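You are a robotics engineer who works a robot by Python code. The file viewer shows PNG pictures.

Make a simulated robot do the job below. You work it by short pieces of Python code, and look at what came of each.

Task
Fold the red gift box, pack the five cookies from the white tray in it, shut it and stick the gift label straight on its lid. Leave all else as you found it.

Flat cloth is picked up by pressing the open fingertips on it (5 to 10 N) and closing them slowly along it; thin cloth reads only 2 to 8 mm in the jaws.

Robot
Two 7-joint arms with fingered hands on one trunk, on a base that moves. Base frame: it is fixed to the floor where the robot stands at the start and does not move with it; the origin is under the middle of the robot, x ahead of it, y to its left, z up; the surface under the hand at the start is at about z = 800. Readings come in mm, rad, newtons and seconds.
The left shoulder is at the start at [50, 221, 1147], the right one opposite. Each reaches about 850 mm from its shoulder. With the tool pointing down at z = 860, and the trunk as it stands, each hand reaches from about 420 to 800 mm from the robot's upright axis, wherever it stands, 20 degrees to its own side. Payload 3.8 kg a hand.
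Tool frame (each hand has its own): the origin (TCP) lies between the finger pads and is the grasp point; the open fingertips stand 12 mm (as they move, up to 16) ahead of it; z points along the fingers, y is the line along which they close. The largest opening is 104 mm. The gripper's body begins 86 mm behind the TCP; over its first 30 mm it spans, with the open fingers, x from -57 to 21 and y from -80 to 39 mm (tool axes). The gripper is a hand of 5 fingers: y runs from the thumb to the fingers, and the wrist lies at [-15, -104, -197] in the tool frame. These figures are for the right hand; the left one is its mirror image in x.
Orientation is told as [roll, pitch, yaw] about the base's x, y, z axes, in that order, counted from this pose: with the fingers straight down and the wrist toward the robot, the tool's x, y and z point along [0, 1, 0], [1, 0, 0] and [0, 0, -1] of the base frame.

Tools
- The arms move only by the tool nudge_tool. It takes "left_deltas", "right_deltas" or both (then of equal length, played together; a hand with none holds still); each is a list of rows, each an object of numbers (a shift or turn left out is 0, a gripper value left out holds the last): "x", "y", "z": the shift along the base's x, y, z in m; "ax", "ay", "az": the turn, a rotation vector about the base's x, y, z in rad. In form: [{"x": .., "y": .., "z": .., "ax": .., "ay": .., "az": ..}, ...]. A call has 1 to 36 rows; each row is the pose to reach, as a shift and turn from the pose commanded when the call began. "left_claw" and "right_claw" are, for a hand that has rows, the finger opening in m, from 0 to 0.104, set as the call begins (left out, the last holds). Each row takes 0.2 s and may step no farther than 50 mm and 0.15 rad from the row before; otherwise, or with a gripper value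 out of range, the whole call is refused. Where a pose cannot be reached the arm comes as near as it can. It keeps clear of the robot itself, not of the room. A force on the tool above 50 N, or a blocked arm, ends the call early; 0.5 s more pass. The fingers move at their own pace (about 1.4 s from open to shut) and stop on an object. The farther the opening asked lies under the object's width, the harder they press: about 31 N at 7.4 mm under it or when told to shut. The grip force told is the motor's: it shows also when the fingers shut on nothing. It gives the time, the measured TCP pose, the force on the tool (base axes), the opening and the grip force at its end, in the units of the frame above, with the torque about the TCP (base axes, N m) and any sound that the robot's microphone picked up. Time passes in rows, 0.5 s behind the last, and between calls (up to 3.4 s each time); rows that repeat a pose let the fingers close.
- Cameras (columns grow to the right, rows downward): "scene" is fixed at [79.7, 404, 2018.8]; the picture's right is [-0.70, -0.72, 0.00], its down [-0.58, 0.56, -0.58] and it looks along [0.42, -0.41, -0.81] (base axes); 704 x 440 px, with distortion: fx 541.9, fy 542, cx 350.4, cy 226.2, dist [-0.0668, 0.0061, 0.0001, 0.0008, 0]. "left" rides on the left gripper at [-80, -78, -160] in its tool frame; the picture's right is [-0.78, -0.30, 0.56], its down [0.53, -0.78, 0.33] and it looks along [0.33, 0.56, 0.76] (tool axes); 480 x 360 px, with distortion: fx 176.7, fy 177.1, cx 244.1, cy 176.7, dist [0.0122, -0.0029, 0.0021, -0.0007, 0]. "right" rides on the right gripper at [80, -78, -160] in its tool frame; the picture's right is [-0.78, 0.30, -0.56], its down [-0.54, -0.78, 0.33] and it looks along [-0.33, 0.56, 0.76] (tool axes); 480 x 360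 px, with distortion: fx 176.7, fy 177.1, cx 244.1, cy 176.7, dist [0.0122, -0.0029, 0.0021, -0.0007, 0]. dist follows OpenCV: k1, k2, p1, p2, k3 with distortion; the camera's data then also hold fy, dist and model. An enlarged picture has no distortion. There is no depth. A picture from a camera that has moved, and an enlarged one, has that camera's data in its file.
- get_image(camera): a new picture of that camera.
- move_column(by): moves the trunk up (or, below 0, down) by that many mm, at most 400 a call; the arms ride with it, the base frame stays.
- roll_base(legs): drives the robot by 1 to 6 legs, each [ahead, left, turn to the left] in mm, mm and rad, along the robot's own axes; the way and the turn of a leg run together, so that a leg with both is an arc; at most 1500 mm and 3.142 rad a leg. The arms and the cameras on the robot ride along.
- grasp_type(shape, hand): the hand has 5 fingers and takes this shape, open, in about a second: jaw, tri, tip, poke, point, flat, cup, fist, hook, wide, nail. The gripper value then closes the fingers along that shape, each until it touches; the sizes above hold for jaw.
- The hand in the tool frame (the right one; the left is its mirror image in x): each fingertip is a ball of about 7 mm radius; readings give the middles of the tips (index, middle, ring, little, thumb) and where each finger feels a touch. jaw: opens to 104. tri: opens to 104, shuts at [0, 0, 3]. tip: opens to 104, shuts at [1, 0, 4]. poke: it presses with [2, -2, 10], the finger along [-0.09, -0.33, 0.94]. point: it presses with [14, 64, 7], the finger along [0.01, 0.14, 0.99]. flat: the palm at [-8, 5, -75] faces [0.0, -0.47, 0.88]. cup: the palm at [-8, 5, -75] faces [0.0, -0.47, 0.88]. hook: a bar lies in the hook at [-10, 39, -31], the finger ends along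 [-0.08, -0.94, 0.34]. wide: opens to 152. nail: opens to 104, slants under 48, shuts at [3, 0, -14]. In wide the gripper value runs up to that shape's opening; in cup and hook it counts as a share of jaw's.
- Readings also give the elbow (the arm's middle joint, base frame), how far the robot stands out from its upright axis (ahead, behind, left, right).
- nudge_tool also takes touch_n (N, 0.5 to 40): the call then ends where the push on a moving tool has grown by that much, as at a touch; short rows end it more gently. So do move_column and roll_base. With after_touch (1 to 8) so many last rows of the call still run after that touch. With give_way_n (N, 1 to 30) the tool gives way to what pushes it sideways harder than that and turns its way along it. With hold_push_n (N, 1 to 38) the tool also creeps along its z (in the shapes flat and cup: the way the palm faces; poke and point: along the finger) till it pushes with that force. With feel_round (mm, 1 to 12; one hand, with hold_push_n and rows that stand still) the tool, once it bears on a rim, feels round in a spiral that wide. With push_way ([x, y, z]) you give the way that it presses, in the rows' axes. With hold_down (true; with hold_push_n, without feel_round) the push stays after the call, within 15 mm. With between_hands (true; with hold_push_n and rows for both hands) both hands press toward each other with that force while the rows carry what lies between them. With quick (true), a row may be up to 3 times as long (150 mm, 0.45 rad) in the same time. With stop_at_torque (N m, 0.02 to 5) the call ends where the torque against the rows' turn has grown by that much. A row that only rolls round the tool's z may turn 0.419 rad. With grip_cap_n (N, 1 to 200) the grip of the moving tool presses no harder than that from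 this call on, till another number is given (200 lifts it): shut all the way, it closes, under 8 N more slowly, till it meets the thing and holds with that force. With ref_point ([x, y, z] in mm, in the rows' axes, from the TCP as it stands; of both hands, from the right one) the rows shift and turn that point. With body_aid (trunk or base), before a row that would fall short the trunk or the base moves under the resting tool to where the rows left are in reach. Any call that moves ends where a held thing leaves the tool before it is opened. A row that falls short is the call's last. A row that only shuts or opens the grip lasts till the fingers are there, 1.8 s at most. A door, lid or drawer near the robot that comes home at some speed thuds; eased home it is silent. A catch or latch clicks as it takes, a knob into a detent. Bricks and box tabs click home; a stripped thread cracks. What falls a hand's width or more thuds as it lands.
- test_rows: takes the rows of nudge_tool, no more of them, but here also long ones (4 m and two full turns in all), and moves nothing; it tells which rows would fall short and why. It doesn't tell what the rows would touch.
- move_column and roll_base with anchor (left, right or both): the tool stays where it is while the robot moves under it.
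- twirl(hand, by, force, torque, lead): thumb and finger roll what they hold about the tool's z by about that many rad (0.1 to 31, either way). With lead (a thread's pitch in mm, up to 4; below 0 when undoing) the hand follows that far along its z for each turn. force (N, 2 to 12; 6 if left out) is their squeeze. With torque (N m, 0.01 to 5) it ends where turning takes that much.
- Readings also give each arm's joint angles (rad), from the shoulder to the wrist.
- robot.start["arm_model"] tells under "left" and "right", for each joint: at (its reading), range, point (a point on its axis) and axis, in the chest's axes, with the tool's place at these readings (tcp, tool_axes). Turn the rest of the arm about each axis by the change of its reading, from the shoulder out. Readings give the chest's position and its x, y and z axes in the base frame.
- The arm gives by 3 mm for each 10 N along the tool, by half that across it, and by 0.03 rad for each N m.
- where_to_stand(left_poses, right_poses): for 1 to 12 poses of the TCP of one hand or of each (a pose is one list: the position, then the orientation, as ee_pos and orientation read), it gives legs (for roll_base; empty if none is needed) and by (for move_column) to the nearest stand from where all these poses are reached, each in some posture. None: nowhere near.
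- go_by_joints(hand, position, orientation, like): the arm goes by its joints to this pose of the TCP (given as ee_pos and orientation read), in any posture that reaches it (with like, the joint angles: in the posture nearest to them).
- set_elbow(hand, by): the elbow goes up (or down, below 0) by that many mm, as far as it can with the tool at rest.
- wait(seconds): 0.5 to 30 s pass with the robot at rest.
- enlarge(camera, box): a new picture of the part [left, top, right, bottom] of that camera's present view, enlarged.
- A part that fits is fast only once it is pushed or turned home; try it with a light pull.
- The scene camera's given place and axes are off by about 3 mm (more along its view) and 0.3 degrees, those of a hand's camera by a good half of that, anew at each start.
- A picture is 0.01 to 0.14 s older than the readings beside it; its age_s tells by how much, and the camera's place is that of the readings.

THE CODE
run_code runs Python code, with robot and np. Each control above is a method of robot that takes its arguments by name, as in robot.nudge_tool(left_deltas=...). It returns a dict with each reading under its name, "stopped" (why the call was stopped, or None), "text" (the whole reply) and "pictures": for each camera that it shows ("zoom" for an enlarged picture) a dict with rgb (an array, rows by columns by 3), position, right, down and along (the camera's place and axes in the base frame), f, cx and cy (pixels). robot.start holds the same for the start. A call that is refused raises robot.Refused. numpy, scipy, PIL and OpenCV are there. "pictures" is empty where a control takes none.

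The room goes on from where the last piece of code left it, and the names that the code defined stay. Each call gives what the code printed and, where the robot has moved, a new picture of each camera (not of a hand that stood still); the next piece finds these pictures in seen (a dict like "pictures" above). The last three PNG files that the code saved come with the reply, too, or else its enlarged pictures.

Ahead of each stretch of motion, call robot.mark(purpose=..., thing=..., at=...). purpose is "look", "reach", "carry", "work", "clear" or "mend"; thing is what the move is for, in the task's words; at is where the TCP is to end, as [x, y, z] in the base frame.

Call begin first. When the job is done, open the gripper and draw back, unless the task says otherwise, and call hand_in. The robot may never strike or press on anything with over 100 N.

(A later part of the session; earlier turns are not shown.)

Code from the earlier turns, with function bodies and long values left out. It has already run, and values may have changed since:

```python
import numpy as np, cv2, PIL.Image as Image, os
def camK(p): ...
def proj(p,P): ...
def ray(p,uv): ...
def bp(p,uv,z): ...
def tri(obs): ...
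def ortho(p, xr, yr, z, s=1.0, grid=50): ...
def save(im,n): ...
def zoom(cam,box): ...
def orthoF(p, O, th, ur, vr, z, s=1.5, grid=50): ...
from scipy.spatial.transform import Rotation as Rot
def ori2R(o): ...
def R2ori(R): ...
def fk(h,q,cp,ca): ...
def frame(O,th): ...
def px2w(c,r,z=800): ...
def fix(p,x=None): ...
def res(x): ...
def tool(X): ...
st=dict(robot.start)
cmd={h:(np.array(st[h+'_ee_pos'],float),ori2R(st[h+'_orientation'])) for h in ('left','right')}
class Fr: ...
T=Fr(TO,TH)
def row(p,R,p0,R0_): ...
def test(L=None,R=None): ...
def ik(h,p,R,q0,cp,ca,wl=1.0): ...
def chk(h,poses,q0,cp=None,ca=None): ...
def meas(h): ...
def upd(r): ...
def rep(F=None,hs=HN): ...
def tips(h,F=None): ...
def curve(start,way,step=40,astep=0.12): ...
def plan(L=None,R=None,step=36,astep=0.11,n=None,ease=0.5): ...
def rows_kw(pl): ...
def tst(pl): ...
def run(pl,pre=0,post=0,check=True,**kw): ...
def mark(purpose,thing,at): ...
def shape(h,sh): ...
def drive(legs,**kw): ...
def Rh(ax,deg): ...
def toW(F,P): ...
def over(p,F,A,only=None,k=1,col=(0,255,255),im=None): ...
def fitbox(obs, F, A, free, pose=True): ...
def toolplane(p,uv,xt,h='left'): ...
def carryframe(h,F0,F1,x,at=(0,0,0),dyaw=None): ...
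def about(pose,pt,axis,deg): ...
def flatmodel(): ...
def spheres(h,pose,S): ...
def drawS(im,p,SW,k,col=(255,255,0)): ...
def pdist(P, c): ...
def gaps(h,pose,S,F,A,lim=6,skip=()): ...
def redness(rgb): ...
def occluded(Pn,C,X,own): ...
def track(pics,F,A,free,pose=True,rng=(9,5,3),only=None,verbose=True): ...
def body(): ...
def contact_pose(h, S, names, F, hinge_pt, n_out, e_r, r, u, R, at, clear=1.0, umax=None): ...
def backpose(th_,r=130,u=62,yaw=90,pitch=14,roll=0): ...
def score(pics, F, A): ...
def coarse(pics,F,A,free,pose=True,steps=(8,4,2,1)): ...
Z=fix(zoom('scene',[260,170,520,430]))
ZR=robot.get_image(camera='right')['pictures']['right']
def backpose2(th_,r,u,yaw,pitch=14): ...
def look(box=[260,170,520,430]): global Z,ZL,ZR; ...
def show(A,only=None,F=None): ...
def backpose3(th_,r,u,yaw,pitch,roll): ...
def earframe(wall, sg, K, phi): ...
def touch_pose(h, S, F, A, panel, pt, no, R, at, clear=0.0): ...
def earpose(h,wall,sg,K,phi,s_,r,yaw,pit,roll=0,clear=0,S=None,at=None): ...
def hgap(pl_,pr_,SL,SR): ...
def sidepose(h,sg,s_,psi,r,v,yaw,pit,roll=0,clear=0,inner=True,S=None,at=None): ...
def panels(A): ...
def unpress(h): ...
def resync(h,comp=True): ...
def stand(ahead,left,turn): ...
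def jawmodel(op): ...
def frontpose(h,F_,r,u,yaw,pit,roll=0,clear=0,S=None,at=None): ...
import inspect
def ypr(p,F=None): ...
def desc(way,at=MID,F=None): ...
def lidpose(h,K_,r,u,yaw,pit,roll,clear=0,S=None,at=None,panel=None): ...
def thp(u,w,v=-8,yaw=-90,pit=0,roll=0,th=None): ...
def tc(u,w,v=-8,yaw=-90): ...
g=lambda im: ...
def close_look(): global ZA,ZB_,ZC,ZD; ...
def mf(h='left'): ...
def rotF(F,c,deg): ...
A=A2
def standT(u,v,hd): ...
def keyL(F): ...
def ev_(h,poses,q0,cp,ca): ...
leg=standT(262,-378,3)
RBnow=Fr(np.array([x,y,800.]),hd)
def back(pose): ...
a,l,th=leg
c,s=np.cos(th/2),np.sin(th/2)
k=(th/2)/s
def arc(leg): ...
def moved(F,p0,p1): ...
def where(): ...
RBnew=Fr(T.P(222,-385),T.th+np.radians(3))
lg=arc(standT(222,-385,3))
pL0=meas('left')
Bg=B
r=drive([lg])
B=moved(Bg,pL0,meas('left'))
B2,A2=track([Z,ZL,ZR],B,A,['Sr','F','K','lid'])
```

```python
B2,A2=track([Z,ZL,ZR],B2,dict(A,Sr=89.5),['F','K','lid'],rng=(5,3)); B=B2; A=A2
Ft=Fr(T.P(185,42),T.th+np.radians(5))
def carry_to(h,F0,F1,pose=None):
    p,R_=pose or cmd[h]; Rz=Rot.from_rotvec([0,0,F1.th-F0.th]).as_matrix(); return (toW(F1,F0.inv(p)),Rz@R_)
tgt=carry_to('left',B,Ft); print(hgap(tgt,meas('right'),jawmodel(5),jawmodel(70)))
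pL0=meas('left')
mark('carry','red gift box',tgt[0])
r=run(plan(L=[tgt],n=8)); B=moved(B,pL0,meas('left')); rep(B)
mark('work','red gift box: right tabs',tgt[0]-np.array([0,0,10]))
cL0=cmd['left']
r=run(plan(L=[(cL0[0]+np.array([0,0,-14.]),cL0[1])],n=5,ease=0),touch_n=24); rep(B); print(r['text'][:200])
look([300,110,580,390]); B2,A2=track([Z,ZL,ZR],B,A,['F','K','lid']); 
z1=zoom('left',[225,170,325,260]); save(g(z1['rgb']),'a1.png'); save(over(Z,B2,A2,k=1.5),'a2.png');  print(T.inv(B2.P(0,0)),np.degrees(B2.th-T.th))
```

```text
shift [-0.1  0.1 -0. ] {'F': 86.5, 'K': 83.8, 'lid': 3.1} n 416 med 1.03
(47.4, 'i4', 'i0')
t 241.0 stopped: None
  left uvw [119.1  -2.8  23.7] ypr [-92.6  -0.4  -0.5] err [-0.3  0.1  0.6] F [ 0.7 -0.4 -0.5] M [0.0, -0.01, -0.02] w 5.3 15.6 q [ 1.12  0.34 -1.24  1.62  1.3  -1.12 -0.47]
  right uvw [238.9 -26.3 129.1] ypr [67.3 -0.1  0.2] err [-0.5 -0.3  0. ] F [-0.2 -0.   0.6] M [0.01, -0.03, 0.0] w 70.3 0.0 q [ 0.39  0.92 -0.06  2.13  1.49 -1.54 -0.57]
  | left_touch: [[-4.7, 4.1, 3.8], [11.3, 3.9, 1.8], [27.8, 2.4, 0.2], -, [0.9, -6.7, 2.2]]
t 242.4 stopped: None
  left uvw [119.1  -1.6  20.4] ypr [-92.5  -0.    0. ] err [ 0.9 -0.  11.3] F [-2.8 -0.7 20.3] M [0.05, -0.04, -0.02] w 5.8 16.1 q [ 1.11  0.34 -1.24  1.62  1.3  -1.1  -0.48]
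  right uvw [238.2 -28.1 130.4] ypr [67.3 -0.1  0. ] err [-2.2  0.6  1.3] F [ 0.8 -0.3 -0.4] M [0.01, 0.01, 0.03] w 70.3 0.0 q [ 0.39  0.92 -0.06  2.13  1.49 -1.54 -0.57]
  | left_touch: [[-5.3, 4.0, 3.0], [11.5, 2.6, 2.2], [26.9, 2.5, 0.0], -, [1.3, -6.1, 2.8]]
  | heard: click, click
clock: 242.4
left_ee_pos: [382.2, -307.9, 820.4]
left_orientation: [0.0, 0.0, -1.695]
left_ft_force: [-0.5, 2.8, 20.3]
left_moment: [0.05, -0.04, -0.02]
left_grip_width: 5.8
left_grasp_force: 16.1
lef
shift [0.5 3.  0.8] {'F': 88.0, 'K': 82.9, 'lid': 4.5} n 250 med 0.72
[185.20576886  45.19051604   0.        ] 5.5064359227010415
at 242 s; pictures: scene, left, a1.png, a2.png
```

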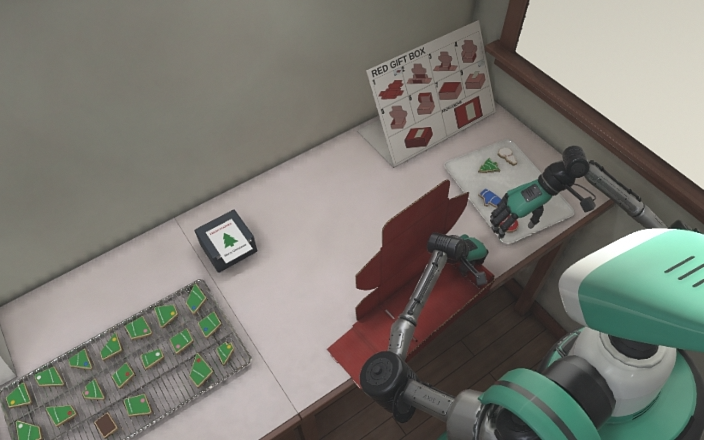

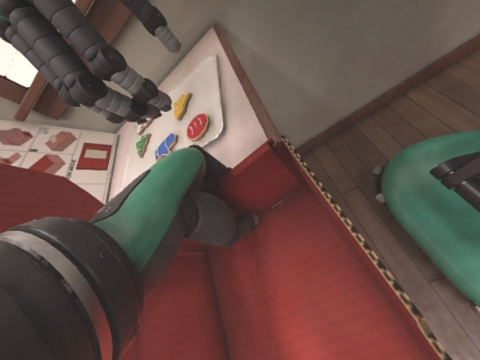

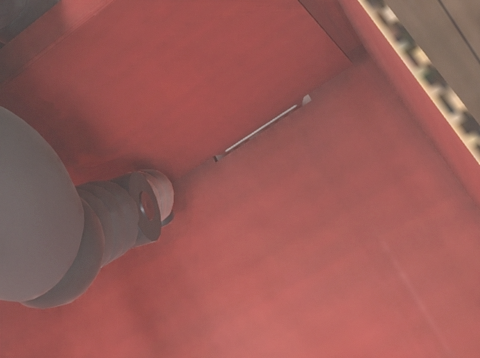

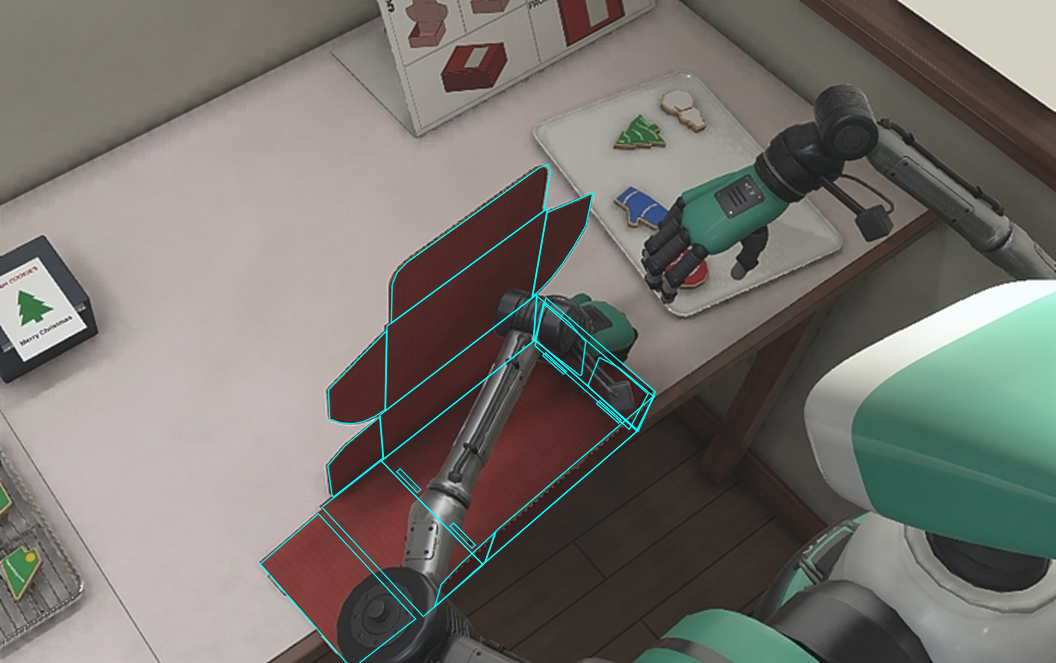

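```python
B=Fr(B.P(0.3,2),B.th+np.radians(0.6)); A.update(F=86.5,K=84.5,lid=3,Sr=90)
J10=jawmodel(10); CL=np.array([14.,5,0])
def earinfo(h,p,S,wall,sg,K_,phi):
    H,er,es,no=earframe(wall,sg,K_,phi); nm='e'+wall+('r' if sg>0 else 'l'); P=panels({wall:K_,nm:phi})[nm]
    d,n,c=min([(pdist(P,B.inv(c))-r,n,B.inv(c)) for n,c,r in spheres(h,p,S)],key=lambda t:t[0]); return n,round(float((c-H)@er)),round(float((c-H)@es))
holdR=B.pose(28,-5,13,90,0,0); JR=jawmodel(90)
def earway(wall,spec,Aext={}):
    out=[]
    for phi,s_,r_,yw,pt,cl in spec:
        p,n,A_=earpose('left',wall,-1,A[wall],phi,s_,r_,yw,pt,0,cl,S=J10,at=CL); out.append(p)
        print(wall,phi,earinfo('left',p,J10,wall,-1,A[wall],phi),'tcp',B.inv(p[0]).round(),gaps('left',p,J10,B,{**A,**Aext,**A_},lim=9),hgap(p,holdR,J10,JR)[0])
    return out
wK=earway('K',[(0,46,56,-90,32,7),(25,46,56,-90,32,0),(55,46,58,-86,32,0),(90,46,58,-76,30,0),(120,48,58,-62,28,0),(145,50,58,-52,25,0),(166,50,58,-45,22,0)])
wF=earway('F',[(0,48,56,-60,18,7),(25,48,58,-62,18,0),(55,48,58,-68,18,0),(90,48,58,-78,18,0),(120,48,56,-88,16,0),(145,48,55,-95,12,0),(166,48,55,-98,8,0)],dict(eKl=92))
print(ev_('left',wK+wF,np.array(st['left_joint angles']),st['chest position'],st['chest axes']))
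print(gaps('right',holdR,JR,B,A,lim=15))
```

```text
K 0 ('i1', 71, 39) tcp [-166.  108.   51.] {'eKl': ('i1', 8.0), 'wl': ('i4', 8.2)} 133.2
K 25 ('i1', 71, 49) tcp [-176.   79.   54.] {'eKl': ('i1', 1.0), 'wl': ('m2', 2.5)} 133.1
K 55 ('i1', 73, 59) tcp [-169.   48.   59.] {'eKl': ('i1', 1.0), 'wl': ('r2', 5.6)} 120.6
K 90 ('i1', 73, 65) tcp [-138.   22.   62.] {'eKl': ('i1', 1.0)} 85.5
K 120 ('m1', 77, 53) tcp [-107.   16.   62.] {'eKl': ('m1', 1.0)} 54.3
K 145 ('r1', 79, 41) tcp [-82.  22.  62.] {'eKl': ('r1', 1.0)} 33.1
K 166 ('l0', 78, 27) tcp [-67.  33.  61.] {'eKl': ('l0', 1.0), 'K': ('l0', 7.3), 'lid': ('l0', 8.4)} 23.7
F 0 ('l0', 71, 59) tcp [-161. -140.   54.] {'eFl': ('l0', 8.0)} 156.4
F 25 ('l0', 73, 69) tcp [-169. -102.   58.] {'eFl': ('l0', 1.0)} 143.3
F 55 ('r1', 75, 59) tcp [-163.  -71.   60.] {'eFl': ('r1', 1.0)} 122.2
F 90 ('m1', 74, 49) tcp [-143.  -47.   61.] {'eFl': ('m1', 1.0)} 94.3
F 120 ('i1', 72, 38) tcp [-122.  -38.   60.] {'eFl': ('i1', 1.0), 'eKl': ('l0', -1.1)} 70.0
F 145 ('i1', 70, 45) tcp [-101.  -39.   59.] {'eFl': ('i1', 1.0)} 47.5
F 166 ('i1', 69, 53) tcp [-84. -49.  59.] {'eFl': ('i1', 1.0)} 34.2
[(0, 546, [2.0, -1.4, -1.5]), (0, 522, [2.0, -1.4, -1.4]), (0, 479, [2.0, -1.3, -1.3]), (0, 414, [1.8, -1.1, -1.1]), (0, 358, [1.5, -0.9, -0.7]), (0, 334, [1.0, -0.8, -0.3]), (0, 329, [0.8, -0.8, 0.0]), (17, 253, [-0.7, 0.1, 1.7]), (0, 266, [-0.4, 0.1, 1.6]), (0, 304, [-0.5, 0.3, 1.6]), (0, 343, [-0.1, 0.4, 1.3]), (0, 371, [-0.1, 0.5, 1.3]), (0, 380, [-0.2, 0.6, 1.4]), (0, 373, [-0.4, 0.5, 1.6])]
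{'base': ('m0', -1.5), 'table': ('m0', 1.5)}
at 242 s; pictures: none, as the robot has not moved
```

```python
def earway(wall,spec,Aext={}):
    out=[]
    for phi,s0,r_,yw,pt,cl in spec:
        s_=s0
        for it in range(4):
            p,n,A_=earpose('left',wall,-1,A[wall],phi,s_,r_,yw,pt,0,cl,S=J10,at=CL); inf=earinfo('left',p,J10,wall,-1,A[wall],phi)
            if it<3: s_+=0.8*(s0-inf[2])
        out.append(p); print(wall,phi,inf,'tcp',B.inv(p[0]).round(),gaps('left',p,J10,B,{**A,**Aext,**A_},lim=9),hgap(p,holdR,J10,JR)[0])
    return out
wK=earway('K',[(0,52,40,-90,42,7),(25,54,40,-90,42,0),(55,54,40,-86,38,0),(90,52,40,-78,32,0),(120,50,40,-66,28,0),(145,48,40,-56,25,0),(166,46,40,-50,22,0)])
wF=earway('F',[(0,54,36,-84,10,7),(25,54,36,-84,10,0),(55,52,38,-84,10,0),(90,50,40,-86,10,0),(120,50,40,-90,10,0),(145,52,40,-95,8,0),(166,52,40,-98,6,0)],dict(eKl=92))
print(ev_('left',wK+wF,np.array(st['left_joint angles']),st['chest position'],st['chest axes']))
```

```text
K 0 ('i2', 77, 52) tcp [-164.  110.   34.] {'eKl': ('i2', 8.1)} 131.3
K 25 ('i1', 56, 54) tcp [-177.   75.   38.] {'eKl': ('i1', 1.0)} 132.0
K 55 ('i1', 56, 54) tcp [-165.   50.   40.] {'eKl': ('i1', 1.0)} 116.4
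K 90 ('i1', 55, 52) tcp [-138.   34.   42.] {'eKl': ('i1', 1.0), 'wl': ('l4', 1.4)} 86.4
K 120 ('m1', 59, 50) tcp [-110.   18.   44.] {'eKl': ('m1', 1.0)} 55.1
K 145 ('r1', 61, 48) tcp [-79.  16.  45.] {'eKl': ('r1', 1.0)} 24.7
K 166 ('l0', 60, 46) tcp [-52.  25.  44.] {'eKl': ('l0', 1.0)} 4.5
F 0 ('l2', 84, 54) tcp [-176. -143.   34.] {'eFl': ('l2', 8.0)} 157.2
F 25 ('l1', 66, 54) tcp [-177. -112.   36.] {'eFl': ('l1', 1.0)} 141.6
F 55 ('r2', 77, 52) tcp [-175.  -75.   40.] {'eFl': ('r2', 1.1)} 123.7
F 90 ('m2', 80, 50) tcp [-155.  -45.   44.] {'eFl': ('m2', 1.0)} 95.0
F 120 ('i2', 78, 50) tcp [-121.  -26.   45.] {'eFl': ('i2', 1.0), 'eKl': ('l1', -5.6)} 59.8
F 145 ('i2', 78, 52) tcp [-100.  -34.   45.] {'eFl': ('i2', 1.0)} 38.8
F 166 ('i2', 77, 52) tcp [-89. -48.  44.] {'eFl': ('i2', 1.0)} 31.8
[(0, 571, [2.0, -1.5, -1.6]), (0, 544, [2.1, -1.5, -1.6]), (0, 498, [2.0, -1.4, -1.4]), (0, 441, [1.8, -1.2, -1.2]), (0, 379, [1.5, -0.9, -0.9]), (0, 346, [1.1, -0.8, -0.5]), (0, 340, [0.8, -0.8, -0.1]), (0, 283, [1.6, -1.2, -1.0]), (0, 309, [1.7, -1.1, -1.0]), (0, 338, [1.7, -1.1, -1.0]), (0, 364, [1.7, -1.1, -1.0]), (0, 385, [1.7, -1.1, -1.0]), (0, 385, [1.7, -1.1, -0.9]), (0, 376, [1.7, -1.1, -0.9])]
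at 242 s; pictures: none, as the robot has not moved
```

```python
holdR=B.pose(42,-12,15.5,90,0,0); JR=jawmodel(80)
resync('left'); c0=B.inv(cmd['left'][0]); print(c0, ypr(cmd['left']))
up=[B.pose(116,-3,26,-92,0,0)]
wl=[B.pose(115,-3,70,-91,0,0),B.pose(105,-3,112,-90,0,0),B.pose(40,-3,128,-90,0,0),B.pose(-70,0,125,-90,6,0),B.pose(-170,12,100,-90,20,0),B.pose(-212,55,62,-90,36,0),B.pose(-210,102,40,-90,42,0),wK[0]]
wr=[B.pose(232,-26,131,70,0,0),B.pose(205,-22,132,76,0,0),B.pose(130,-15,128,84,0,0),B.pose(62,-12,108,90,0,0),B.pose(43,-12,62,90,0,0),holdR]
sv=cmd['left']; cmd['left']=up[0]
pl=plan(L=wl,R=wr); n=len(pl['left']); 
plr=plan(R=wr,n=n-3)['right']; pl['right']=[cmd['right']]*3+plr
cmd['left']=sv
print(n,tst({'left':up+pl['left'],'right':[cmd['right']]+pl['right']}))
for a,b in zip(pl['left'],pl['right']): print(B.inv(a[0]).round(),gaps('left',a,jawmodel(34),B,A,lim=10),B.inv(b[0]).round(),gaps('right',b,JR,B,A,lim=10),hgap(a,b,jawmodel(34),JR)[0])
```

```text
[119.31300039  -4.79030286  14.48025907] [-93.   0.  -0.]
19 every row is in reach
[116.  -3.  43.] {} [238. -30. 129.] {} 38.4
[115.  -3.  64.] {} [238. -30. 129.] {} 33.5
[112.  -3.  91.] {'Sr': ('i0', 9.4)} [238. -30. 129.] {} 27.9
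[104.  -3. 113.] {} [235. -28. 130.] {} 31.3
[ 77.  -3. 124.] {} [229. -25. 131.] {} 47.9
[ 40.  -3. 128.] {} [216. -23. 132.] {} 70.0
[  6.  -3. 128.] {} [199. -21. 132.] {} 86.9
[-30.  -2. 127.] {} [179. -19. 131.] {} 103.6
[-67.  -0. 125.] {} [157. -17. 130.] {} 118.7
[-105.    2.  120.] {} [134. -15. 128.] {} 136.0
[-143.    6.  111.] {} [110. -14. 125.] {} 153.6
[-171.   12.   99.] {} [ 85. -13. 119.] {} 161.6
[-192.   24.   86.] {} [ 66. -12. 111.] {} 170.1
[-208.   41.   72.] {} [ 54. -12.  97.] {'Ir': ('t0', 4.0)} 177.9
[-212.   62.   58.] {'eKl': ('r0', 0.8)} [ 45. -12.  76.] {'Ir': ('t0', 8.7)} 178.0
[-212.   92.   45.] {'eKl': ('i0', -2.8)} [ 43. -12.  57.] {'Ir': ('t1', 7.8)} 181.7
[-207.  104.   38.] {'eKl': ('i1', 5.5)} [ 42. -12.  41.] {'Ir': ('t1', 8.3)} 179.4
[-187.  108.   35.] {'eKl': ('i1', 8.6), 'table': ('t0', 8.7)} [ 42. -12.  27.] {'Ir': ('t1', 8.5)} 162.3
[-164.  110.   34.] {'eKl': ('i2', 8.0), 'table': ('t0', 7.8)} [ 42. -12.  16.] {'base': ('m0', 1.0), 'table': ('m0', 4.0), 'Ir': ('t1', 8.6)} 143.5
at 242 s; pictures: scene
```

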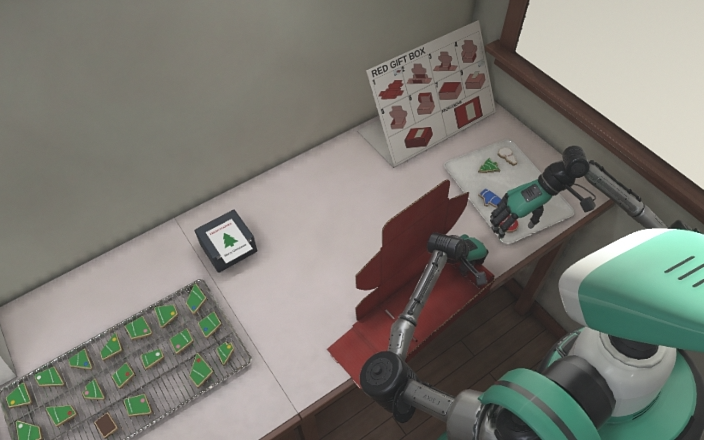

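```python
wl=[B.pose(116,-3,70,-91,0,0),B.pose(106,-3,114,-90,0,0),B.pose(40,-3,128,-90,0,0),B.pose(-70,0,125,-90,6,0),B.pose(-175,10,102,-90,20,0),B.pose(-226,52,66,-90,36,0),B.pose(-226,104,44,-90,42,0),B.pose(-180,114,37,-90,42,0)]
wr=[B.pose(232,-26,131,70,0,0),B.pose(205,-22,132,76,0,0),B.pose(130,-15,128,84,0,0),B.pose(56,-12,112,90,0,0),B.pose(40,-12,62,90,0,0),B.pose(40,-12,16.5,90,0,0)]
mark('clear','red gift box: right side wall',B.P(117,-3,26))
r=run({'left':[B.pose(118,-3,22,-92.5,0,0),B.pose(117,-3,24,-92,0,0)]},left_claw=0.034,grip_cap_n=200)
pl=plan(L=wl,R=wr); n=len(pl['left']); pl['right']=[cmd['right']]*3+plan(R=wr,n=n-3)['right']
print(min([min([v[1] for v in gaps('left',a,jawmodel(34),B,A,lim=20).values()]+[20]) for a in pl['left'][3:]]))
mark('reach','red gift box: left back ear',wl[-1][0])
r=run(pl,right_claw=0.080); rep(B)
r=run({'right':[cmd['right']]*4},hold_push_n=22,hold_down=True,push_way=[0,0,-1],check=False); rep(B)
look([300,110,580,390]); B2,A2=track([Z,ZL,ZR],B,A,['F','K','lid']); show(A2,F=B2)
```

```text
10.4
t 247.8 stopped: None
  left uvw [-182.6  113.2   31.5] ypr [-89.8  41.4  -0.6] err [-0.7  2.6 -5.5] F [-0.3  0.4 -0.4] M [0.02, 0.01, -0.01] w 33.4 0.1 q [ 0.86  0.71 -0.69  0.96  2.33 -1.48 -1.73]
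  right uvw [ 38.9 -10.6  16.9] ypr [90.  -0.2  0.2] err [1.5 1.  0.4] F [ 0.1 -0.1  0.4] M [-0.01, 0.04, -0.04] w 79.9 0.0 q [ 0.68  0.49 -0.72  1.84  1.2  -1.44 -0.76]
t 249.1 stopped: None
  left uvw [-181.1  112.3   33.6] ypr [-89.8  41.5  -0.4] err [-1.7  1.2 -3.4] F [ 0.6 -0.4  0. ] M [-0.01, 0.03, 0.0] w 33.4 0.0 q [ 0.86  0.7  -0.69  0.95  2.33 -1.47 -1.73]
  right uvw [ 37.  -11.   13.6] ypr [90.   0.5 -0.5] err [-0.3  0.1  7.3] F [ 1.8 -2.3 22.9] M [0.12, -0.08, 0.05] w 79.5 0.0 q [ 0.67  0.48 -0.72  1.83  1.2  -1.42 -0.78]
  | left_mean force: [-0.04, 0.33, 0.03]
  | right_mean force: [-0.93, -0.15, 16.22]
  | right_touch: [-, [-8.7, 45.8, 11.6], -, -, [2.8, -55.1, 9.8]]
shift [2.3 8.9 1. ] {'F': 81.7, 'K': 87.9, 'lid': -1.4} n 433 med 0.71
at 249 s; pictures: scene, right, left, o1.png, o2.png, o3.png
```

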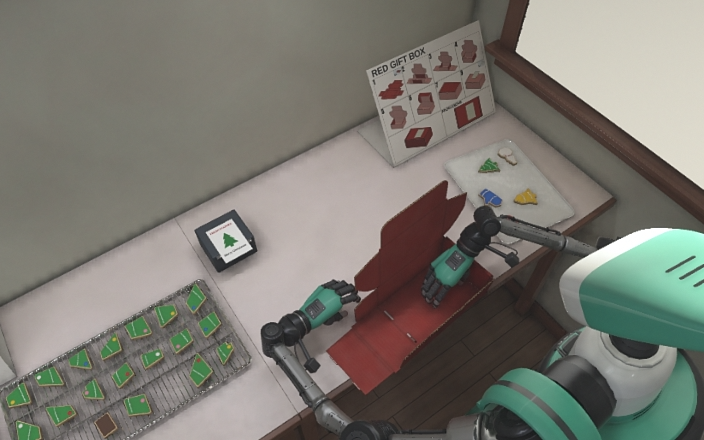

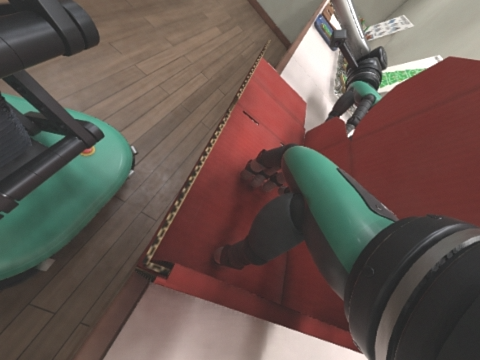

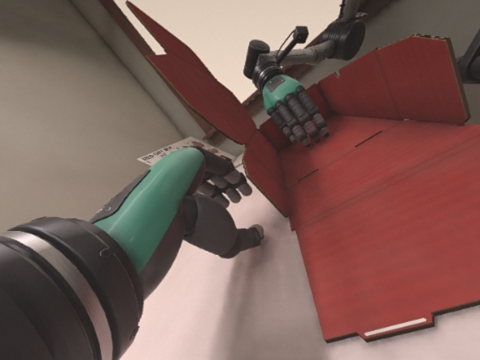

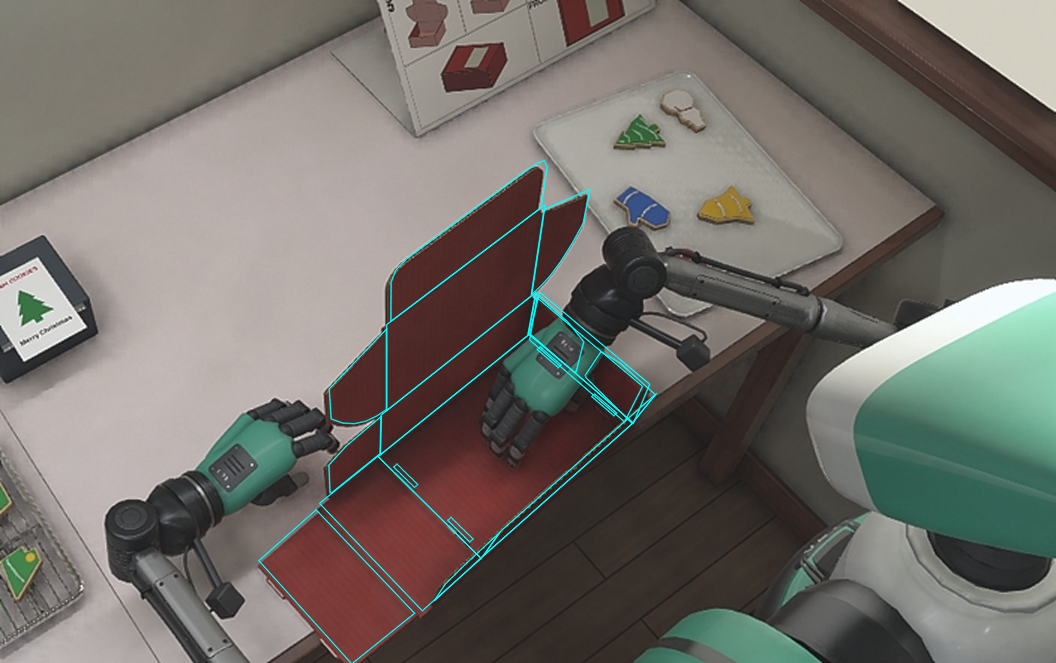

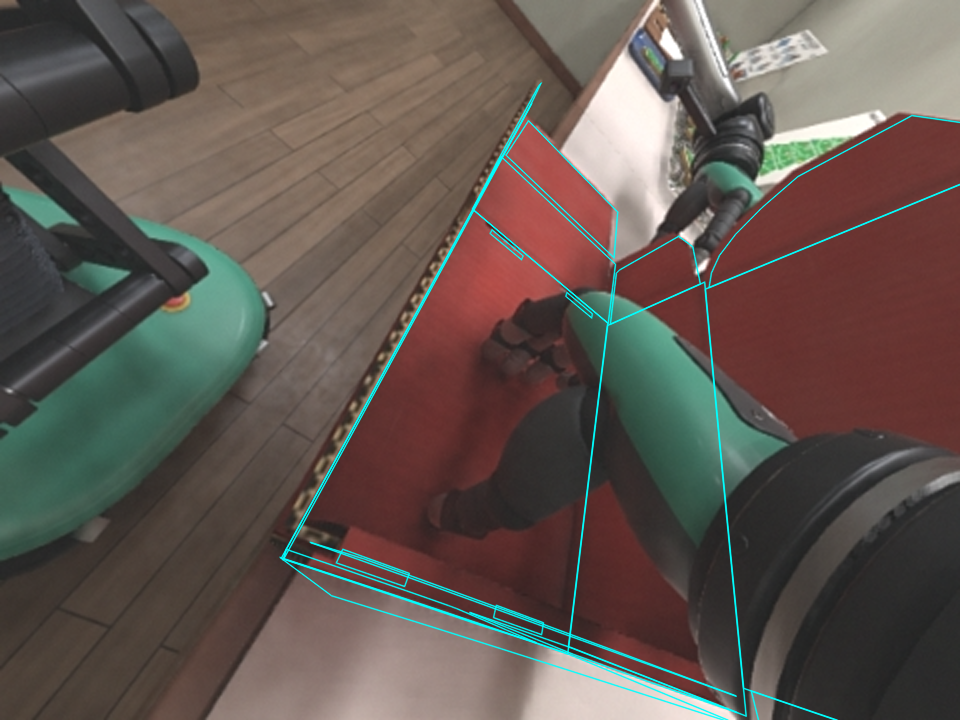

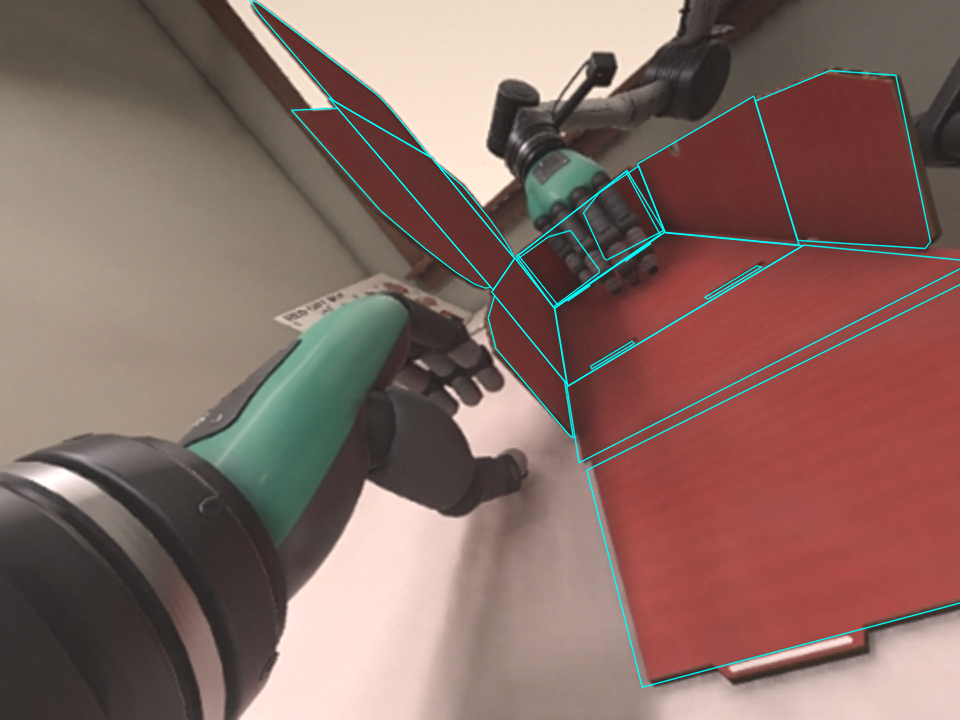

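```python
A.update(F=85.5,K=85.5,lid=2)
for pics in ([Z],[ZL],[ZR],[ZL,ZR],[Z,ZL,ZR]):
    Bx,_=track(pics,B,A,[],rng=(8,5,3))
B=Bx; show(A)
```

```text
shift [-2.7  5.3  0.9] {} n 167 med 0.91
shift [ 1.7  3.5 -0. ] {} n 135 med 1.24
shift [3.  2.5 1.5] {} n 122 med 0.9
shift [2.2 3.9 0.3] {} n 273 med 0.91
shift [2.2 5.6 0.8] {} n 405 med 1.0
at 249 s; pictures: o1.png, o2.png, o3.png
```

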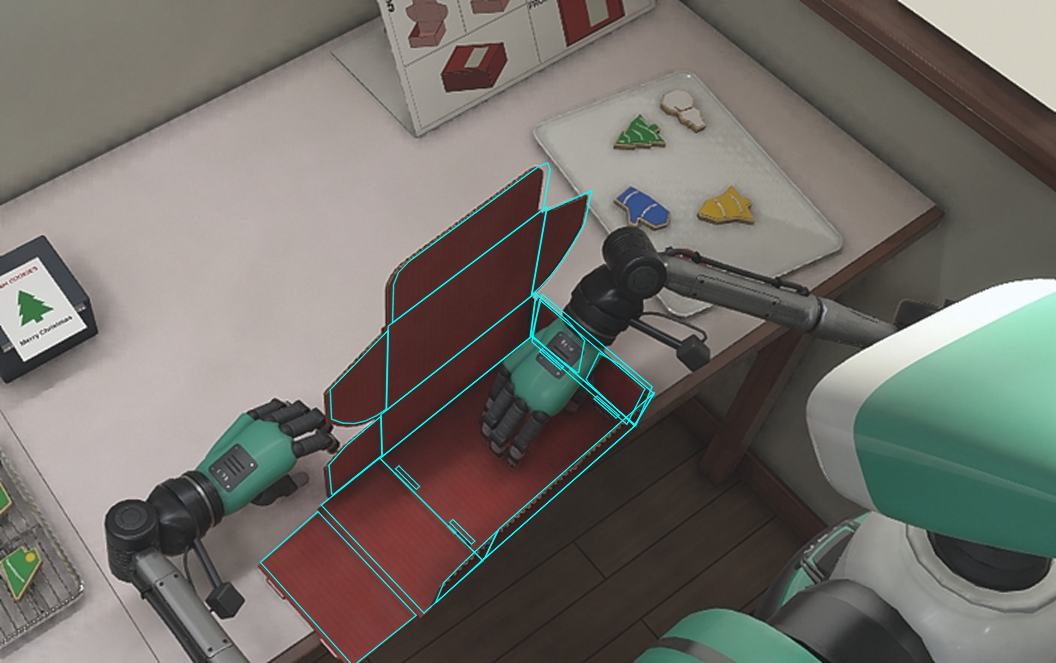

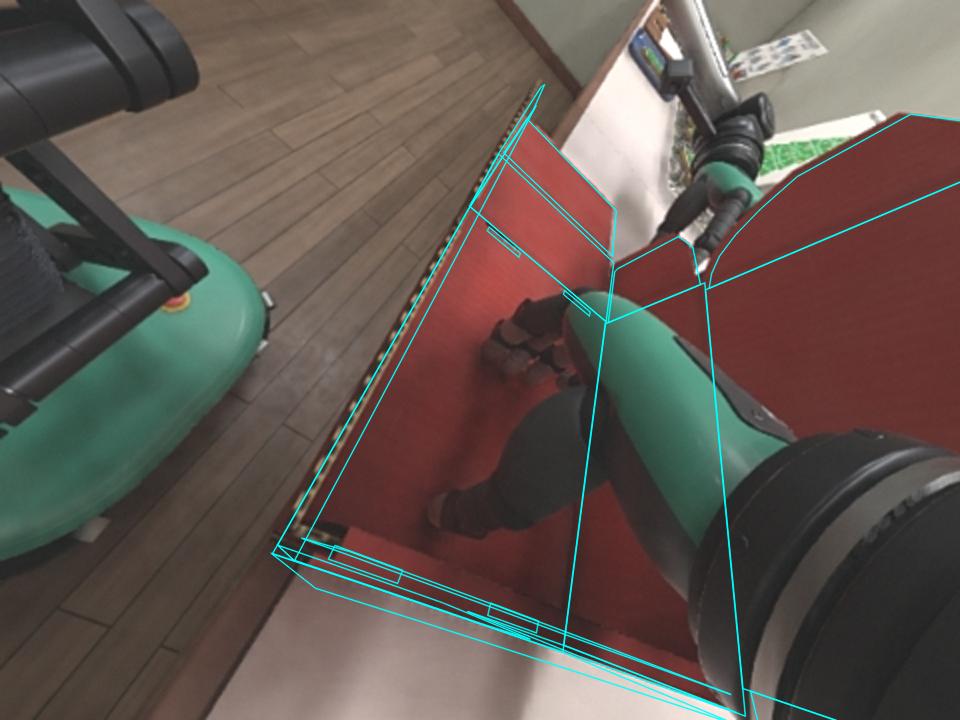

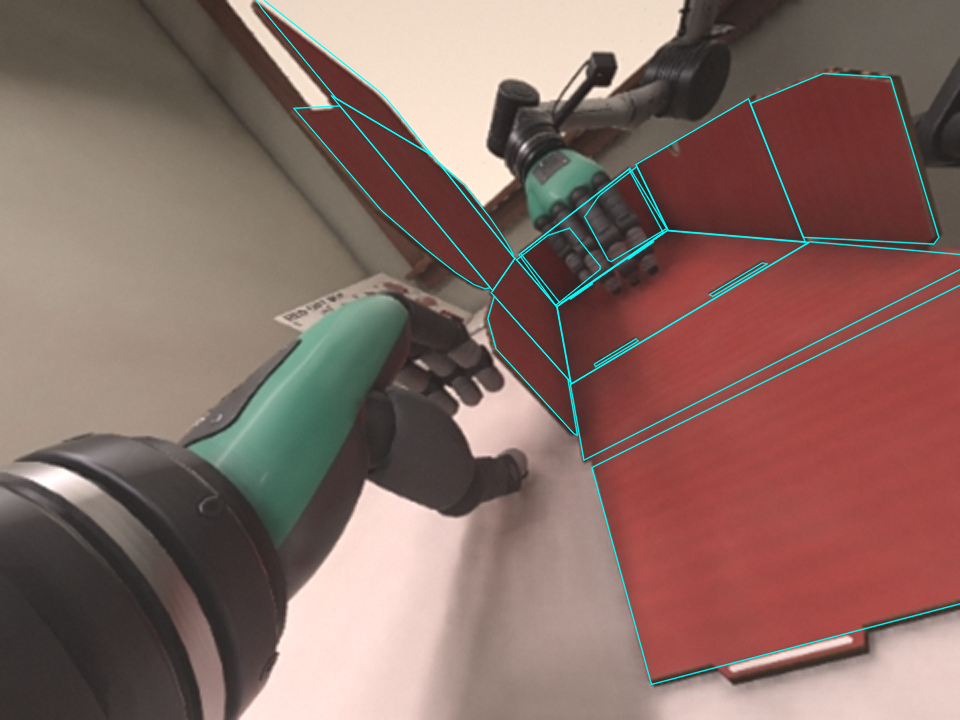

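```python
B=Fr(B.P(-1.5,0),B.th); holdR=meas('right')
wK=earway('K',[(0,52,44,-90,42,7),(25,54,44,-90,42,0),(55,54,44,-86,38,0),(90,52,44,-78,34,0),(120,50,43,-66,28,0),(145,48,42,-56,25,0),(167,46,42,-50,22,0)])
pl=plan(L=wK,n=17); print(tst(pl))
mark('work','red gift box: left back ear',wK[-1][0])
r=run(pl,post=3,left_claw=0.010); rep(B); print(mf())
look([300,110,580,390]); B2,A2=track([Z,ZL,ZR],B,dict(A,eKl=165),['eKl']); show(A2,F=B2)
```

```text
K 0 ('i2', 82, 52) tcp [-164.  108.   39.] {'eKl': ('i2', 8.0)} 147.8
K 25 ('i1', 60, 54) tcp [-177.   75.   42.] {'eKl': ('i1', 1.0)} 147.6
K 55 ('i0', 44, 54) tcp [-166.   47.   44.] {'eKl': ('i0', 1.0)} 130.7
K 90 ('i0', 44, 52) tcp [-138.   32.   46.] {'eKl': ('i0', 1.0), 'wl': ('l4', 2.8)} 98.6
K 120 ('m1', 62, 50) tcp [-110.   17.   46.] {'eKl': ('m1', 1.0)} 67.8
K 145 ('r1', 63, 48) tcp [-79.  15.  46.] {'eKl': ('r1', 1.0)} 38.6
K 167 ('l0', 61, 46) tcp [-51.  24.  45.] {'eKl': ('l0', 1.0)} 17.5
every row is in reach
t 254.4 stopped: None
  left uvw [-51.5  24.2  40.1] ypr [-49.6  21.5  -0.4] err [-0.1  0.3 -5.2] F [ 0.7 -0.4 -0.4] M [-0.01, -0.03, 0.0] w 9.8 0.0 q [ 0.66  1.05 -0.96  2.17  0.73 -0.55  0.32]
  right uvw [ 37.2 -18.4  15.2] ypr [89.3  0.7 -0.6] err [-1.6 -1.   8.9] F [ 4.3 -2.2 21.7] M [0.21, -0.07, 0.05] w 79.4 0.0 q [ 0.67  0.49 -0.71  1.84  1.2  -1.42 -0.78]
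  | left_mean force: [-0.74, 0.04, 0.17]
  | left_touch: [-, -, -, [51.4, 26.3, -22.6], -]
  | right_mean force: [-1.9, -4.18, 22.46]
  | right_touch: [-, [-8.0, 48.8, 11.9], -, -, [3.7, -54.3, 10.4]]
[ 0.  -0.7  0.2]
shift [ 0.4 -0.8 -0. ] {'eKl': 150.4} n 382 med 0.98
at 254 s; pictures: scene, left, o1.png, o2.png, o3.png
```

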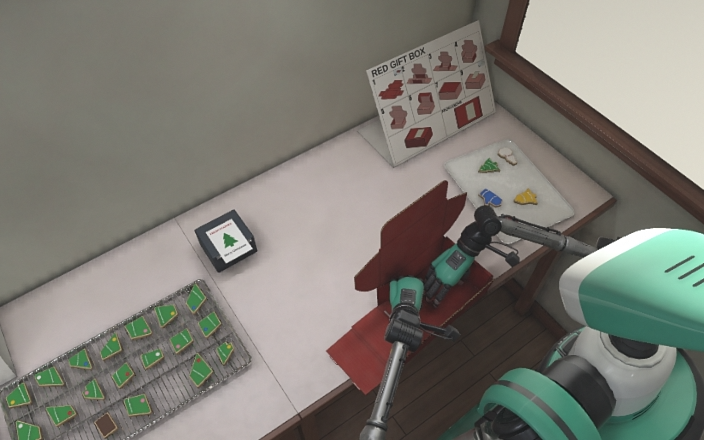

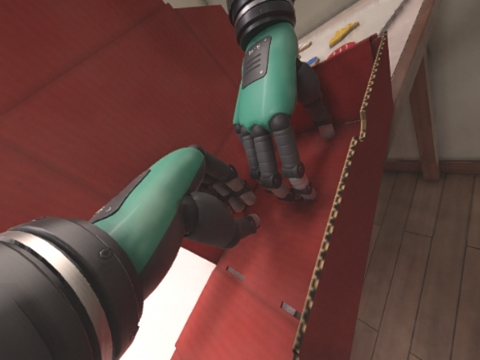

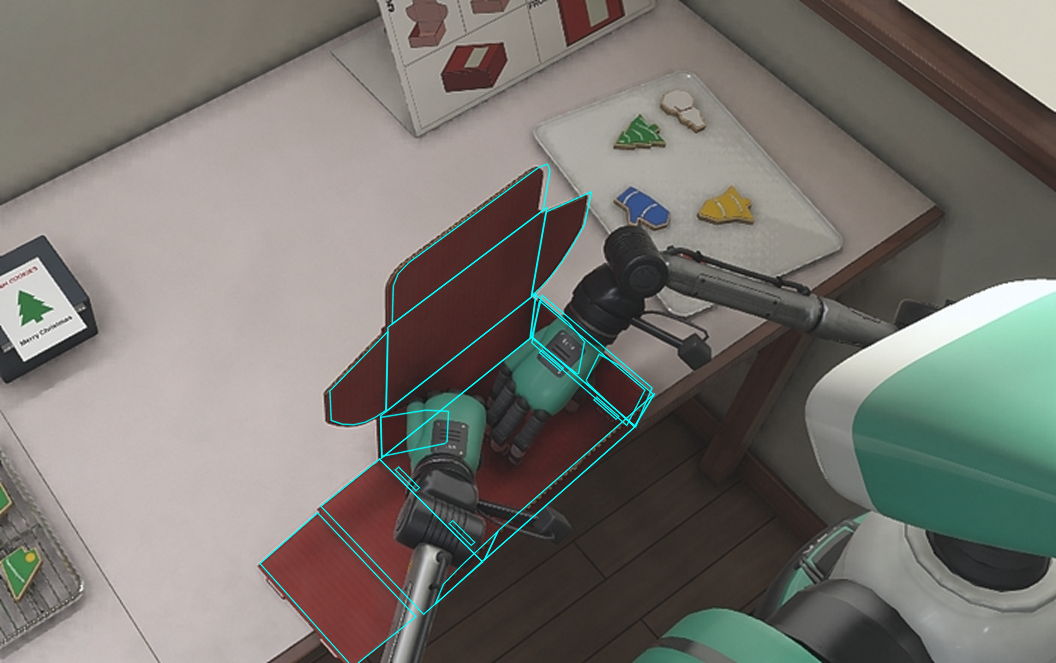

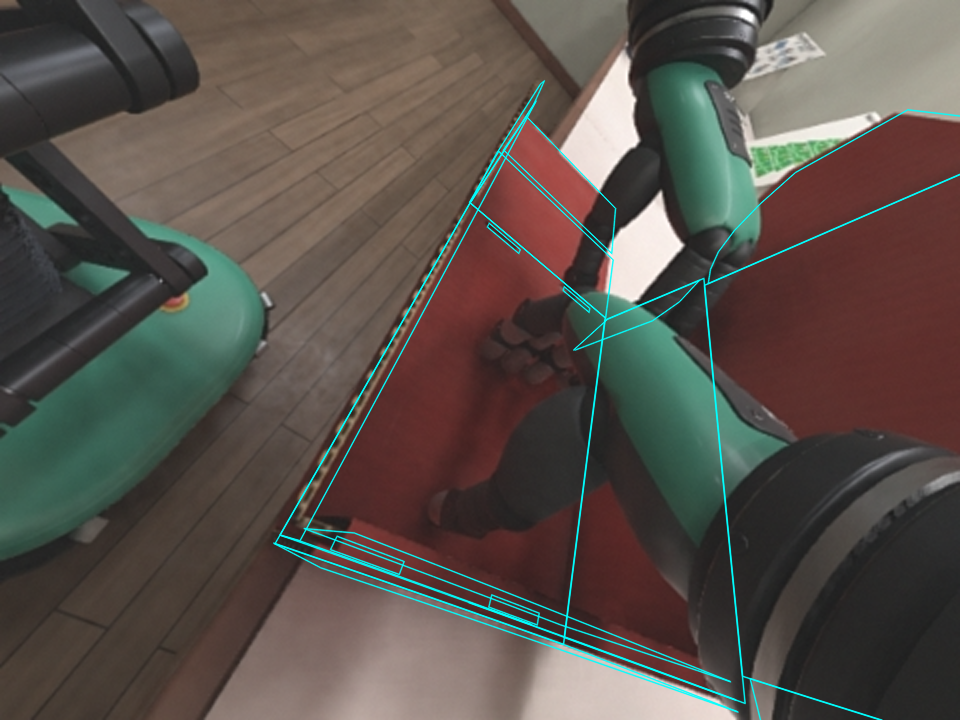

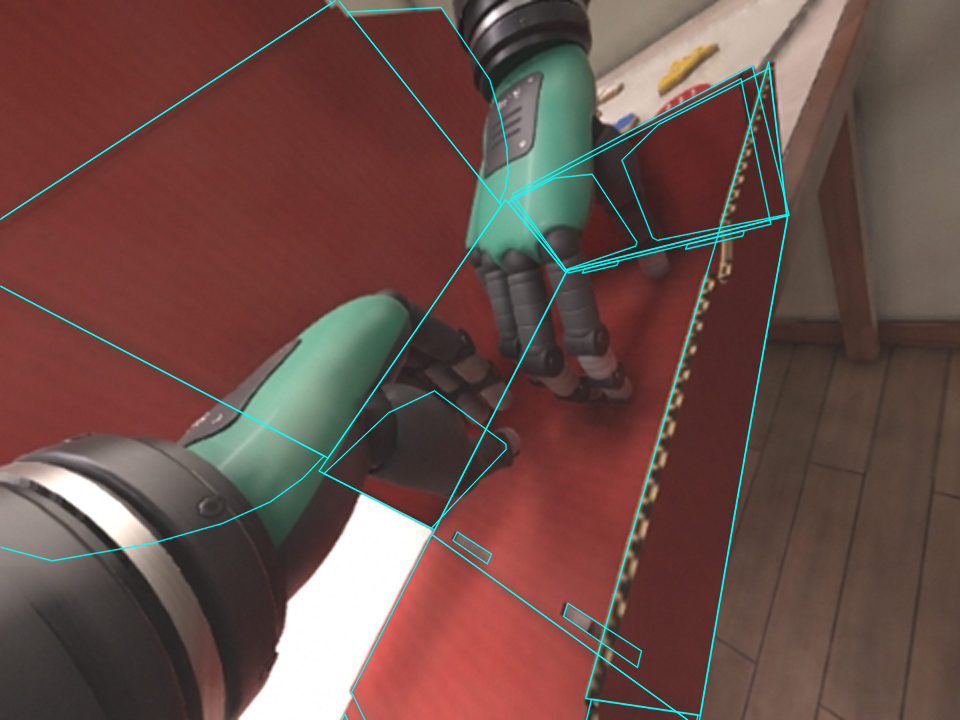

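```python
def touchB(h,F=None):
    F=F or B; p,R_=meas(h); t=st.get(h+'_touch'); import re
    line=[l for l in st['text'].split('\n') if l.startswith(h+'_touch')]
    if not line: return []
    return [F.inv(p+R_@np.array([float(x) for x in m.split(',')])).round(1).tolist() for m in re.findall(r'\[(-?[\d.]+, -?[\d.]+, -?[\d.]+)\]',line[0])]
c=np.array(touchB('left')[0]); vw=77+(c[2]-2)/np.tan(np.radians(85.5)); print(c,180-np.degrees(np.arctan2(vw-c[1]-1.2,c[0]+115.5)))
wF=earway('F',[(0,54,40,-84,10,7),(25,54,40,-84,10,0),(55,52,42,-84,10,0),(90,50,44,-86,10,0),(120,50,44,-90,10,0),(145,52,44,-95,8,0),(168,52,44,-98,6,0)],dict(eKl=92))
wt=[B.pose(-82,10,48,-56,22,0),B.pose(-122,6,56,-66,22,0),B.pose(-160,-8,82,-76,18,0),B.pose(-182,-60,112,-84,12,0),B.pose(-184,-128,100,-86,10,0),B.pose(-178,-148,60,-85,10,0)]
pl=plan(L=wt+wF); print(len(pl['left']),tst(pl))
for a in pl['left'][:17]: print(B.inv(a[0]).round(),gaps('left',a,J10,B,dict(A,eKl=92),lim=10))
```

```text
[-72.5  74.1  70.4] 170.64592611158673
F 0 ('l1', 69, 54) tcp [-177. -144.   37.] {'eFl': ('l1', 8.0)} 160.7
F 25 ('l1', 69, 54) tcp [-177. -113.   40.] {'eFl': ('l1', 1.0)} 145.8
F 55 ('r2', 80, 52) tcp [-174.  -77.   44.] {'eFl': ('r2', 1.0)} 128.5
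F 90 ('m2', 84, 50) tcp [-153.  -47.   49.] {'eFl': ('m2', 1.0)} 101.5
F 120 ('i2', 83, 50) tcp [-120.  -29.   50.] {'eFl': ('i2', 1.0), 'eKl': ('l0', -3.5)} 67.8
F 145 ('i1', 59, 52) tcp [-96. -35.  50.] {'eFl': ('i1', 1.0)} 44.4
F 168 ('i1', 58, 52) tcp [-84. -51.  49.] {'eFl': ('i1', 1.0)} 34.5
18 every row is in reach
[-68.  15.  47.] {}
[-86.   9.  49.] {'eKl': ('l1', -1.5)}
[-105.    8.   52.] {'eKl': ('l0', -4.1)}
[-125.    6.   57.] {'eKl': ('m1', -9.4)}
[-146.   -1.   70.] {}
[-164.  -12.   87.] {}
[-179.  -43.  108.] {}
[-183.  -80.  111.] {}
[-184. -119.  103.] {}
[-181. -143.   80.] {}
[-177. -145.   39.] {'eFl': ('l1', 8.0)}
[-177. -113.   40.] {'eFl': ('r2', -10.5)}
[-174.  -78.   44.] {'eFl': ('i1', -9.7)}
[-158.  -51.   48.] {}
[-133.  -33.   50.] {'eKl': ('l0', 1.3)}
[-111.  -30.   50.] {'eKl': ('l0', 7.1)}
[-95. -37.  50.] {}
at 254 s; pictures: scene
```

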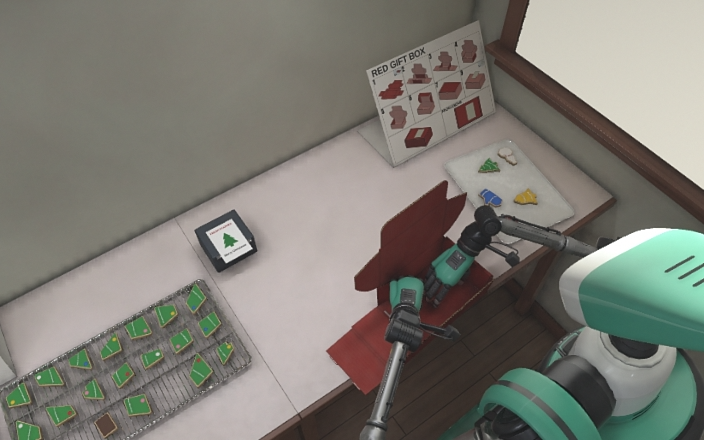

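```python
mark('work','red gift box: left front ear',wF[-1][0])
pl=plan(L=wt+wF,n=27); r=run(pl,post=4); rep(B); print(touchB('left'))
look([300,110,580,390]); B2,A2=track([Z,ZL,ZR],B,dict(A,eKl=92,eFl=166),['eKl','eFl']); show(A2,F=B2)
```

```text
t 261.4 stopped: None
  left uvw [-86.8 -52.7  43.4] ypr [-97.7   5.5  -0.2] err [-1.1  3.  -5.3] F [-0.7  0.9  0.2] M [0.02, 0.01, 0.02] w 10.7 0.2 q [ 0.95  1.05 -1.08  2.05  1.73 -1.05 -0.89]
  right uvw [ 36.2 -16.8  13. ] ypr [89.1  0.6 -0.3] err [ 0.  -0.1  6.7] F [ 0.9 -1.3 22.7] M [0.13, 0.0, -0.02] w 77.8 0.7 q [ 0.67  0.49 -0.71  1.84  1.2  -1.42 -0.78]
  | left_mean force: [0.52, 0.03, -0.02]
  | left_touch: [[-14.8, 31.4, -28.3], -, -, -, -]
  | right_mean force: [-0.6, -0.74, 21.88]
  | right_touch: [[9.8, 48.9, 11.6], [-8.2, 47.1, 11.8], -, -, [3.9, -52.6, 10.1]]
[[-60.5, -71.1, 74.6]]
shift [ 1.5 -0.4  0.4] {'eKl': 88.7, 'eFl': 166.5} n 377 med 0.84
at 261 s; pictures: scene, left, o1.png, o2.png, o3.png
```

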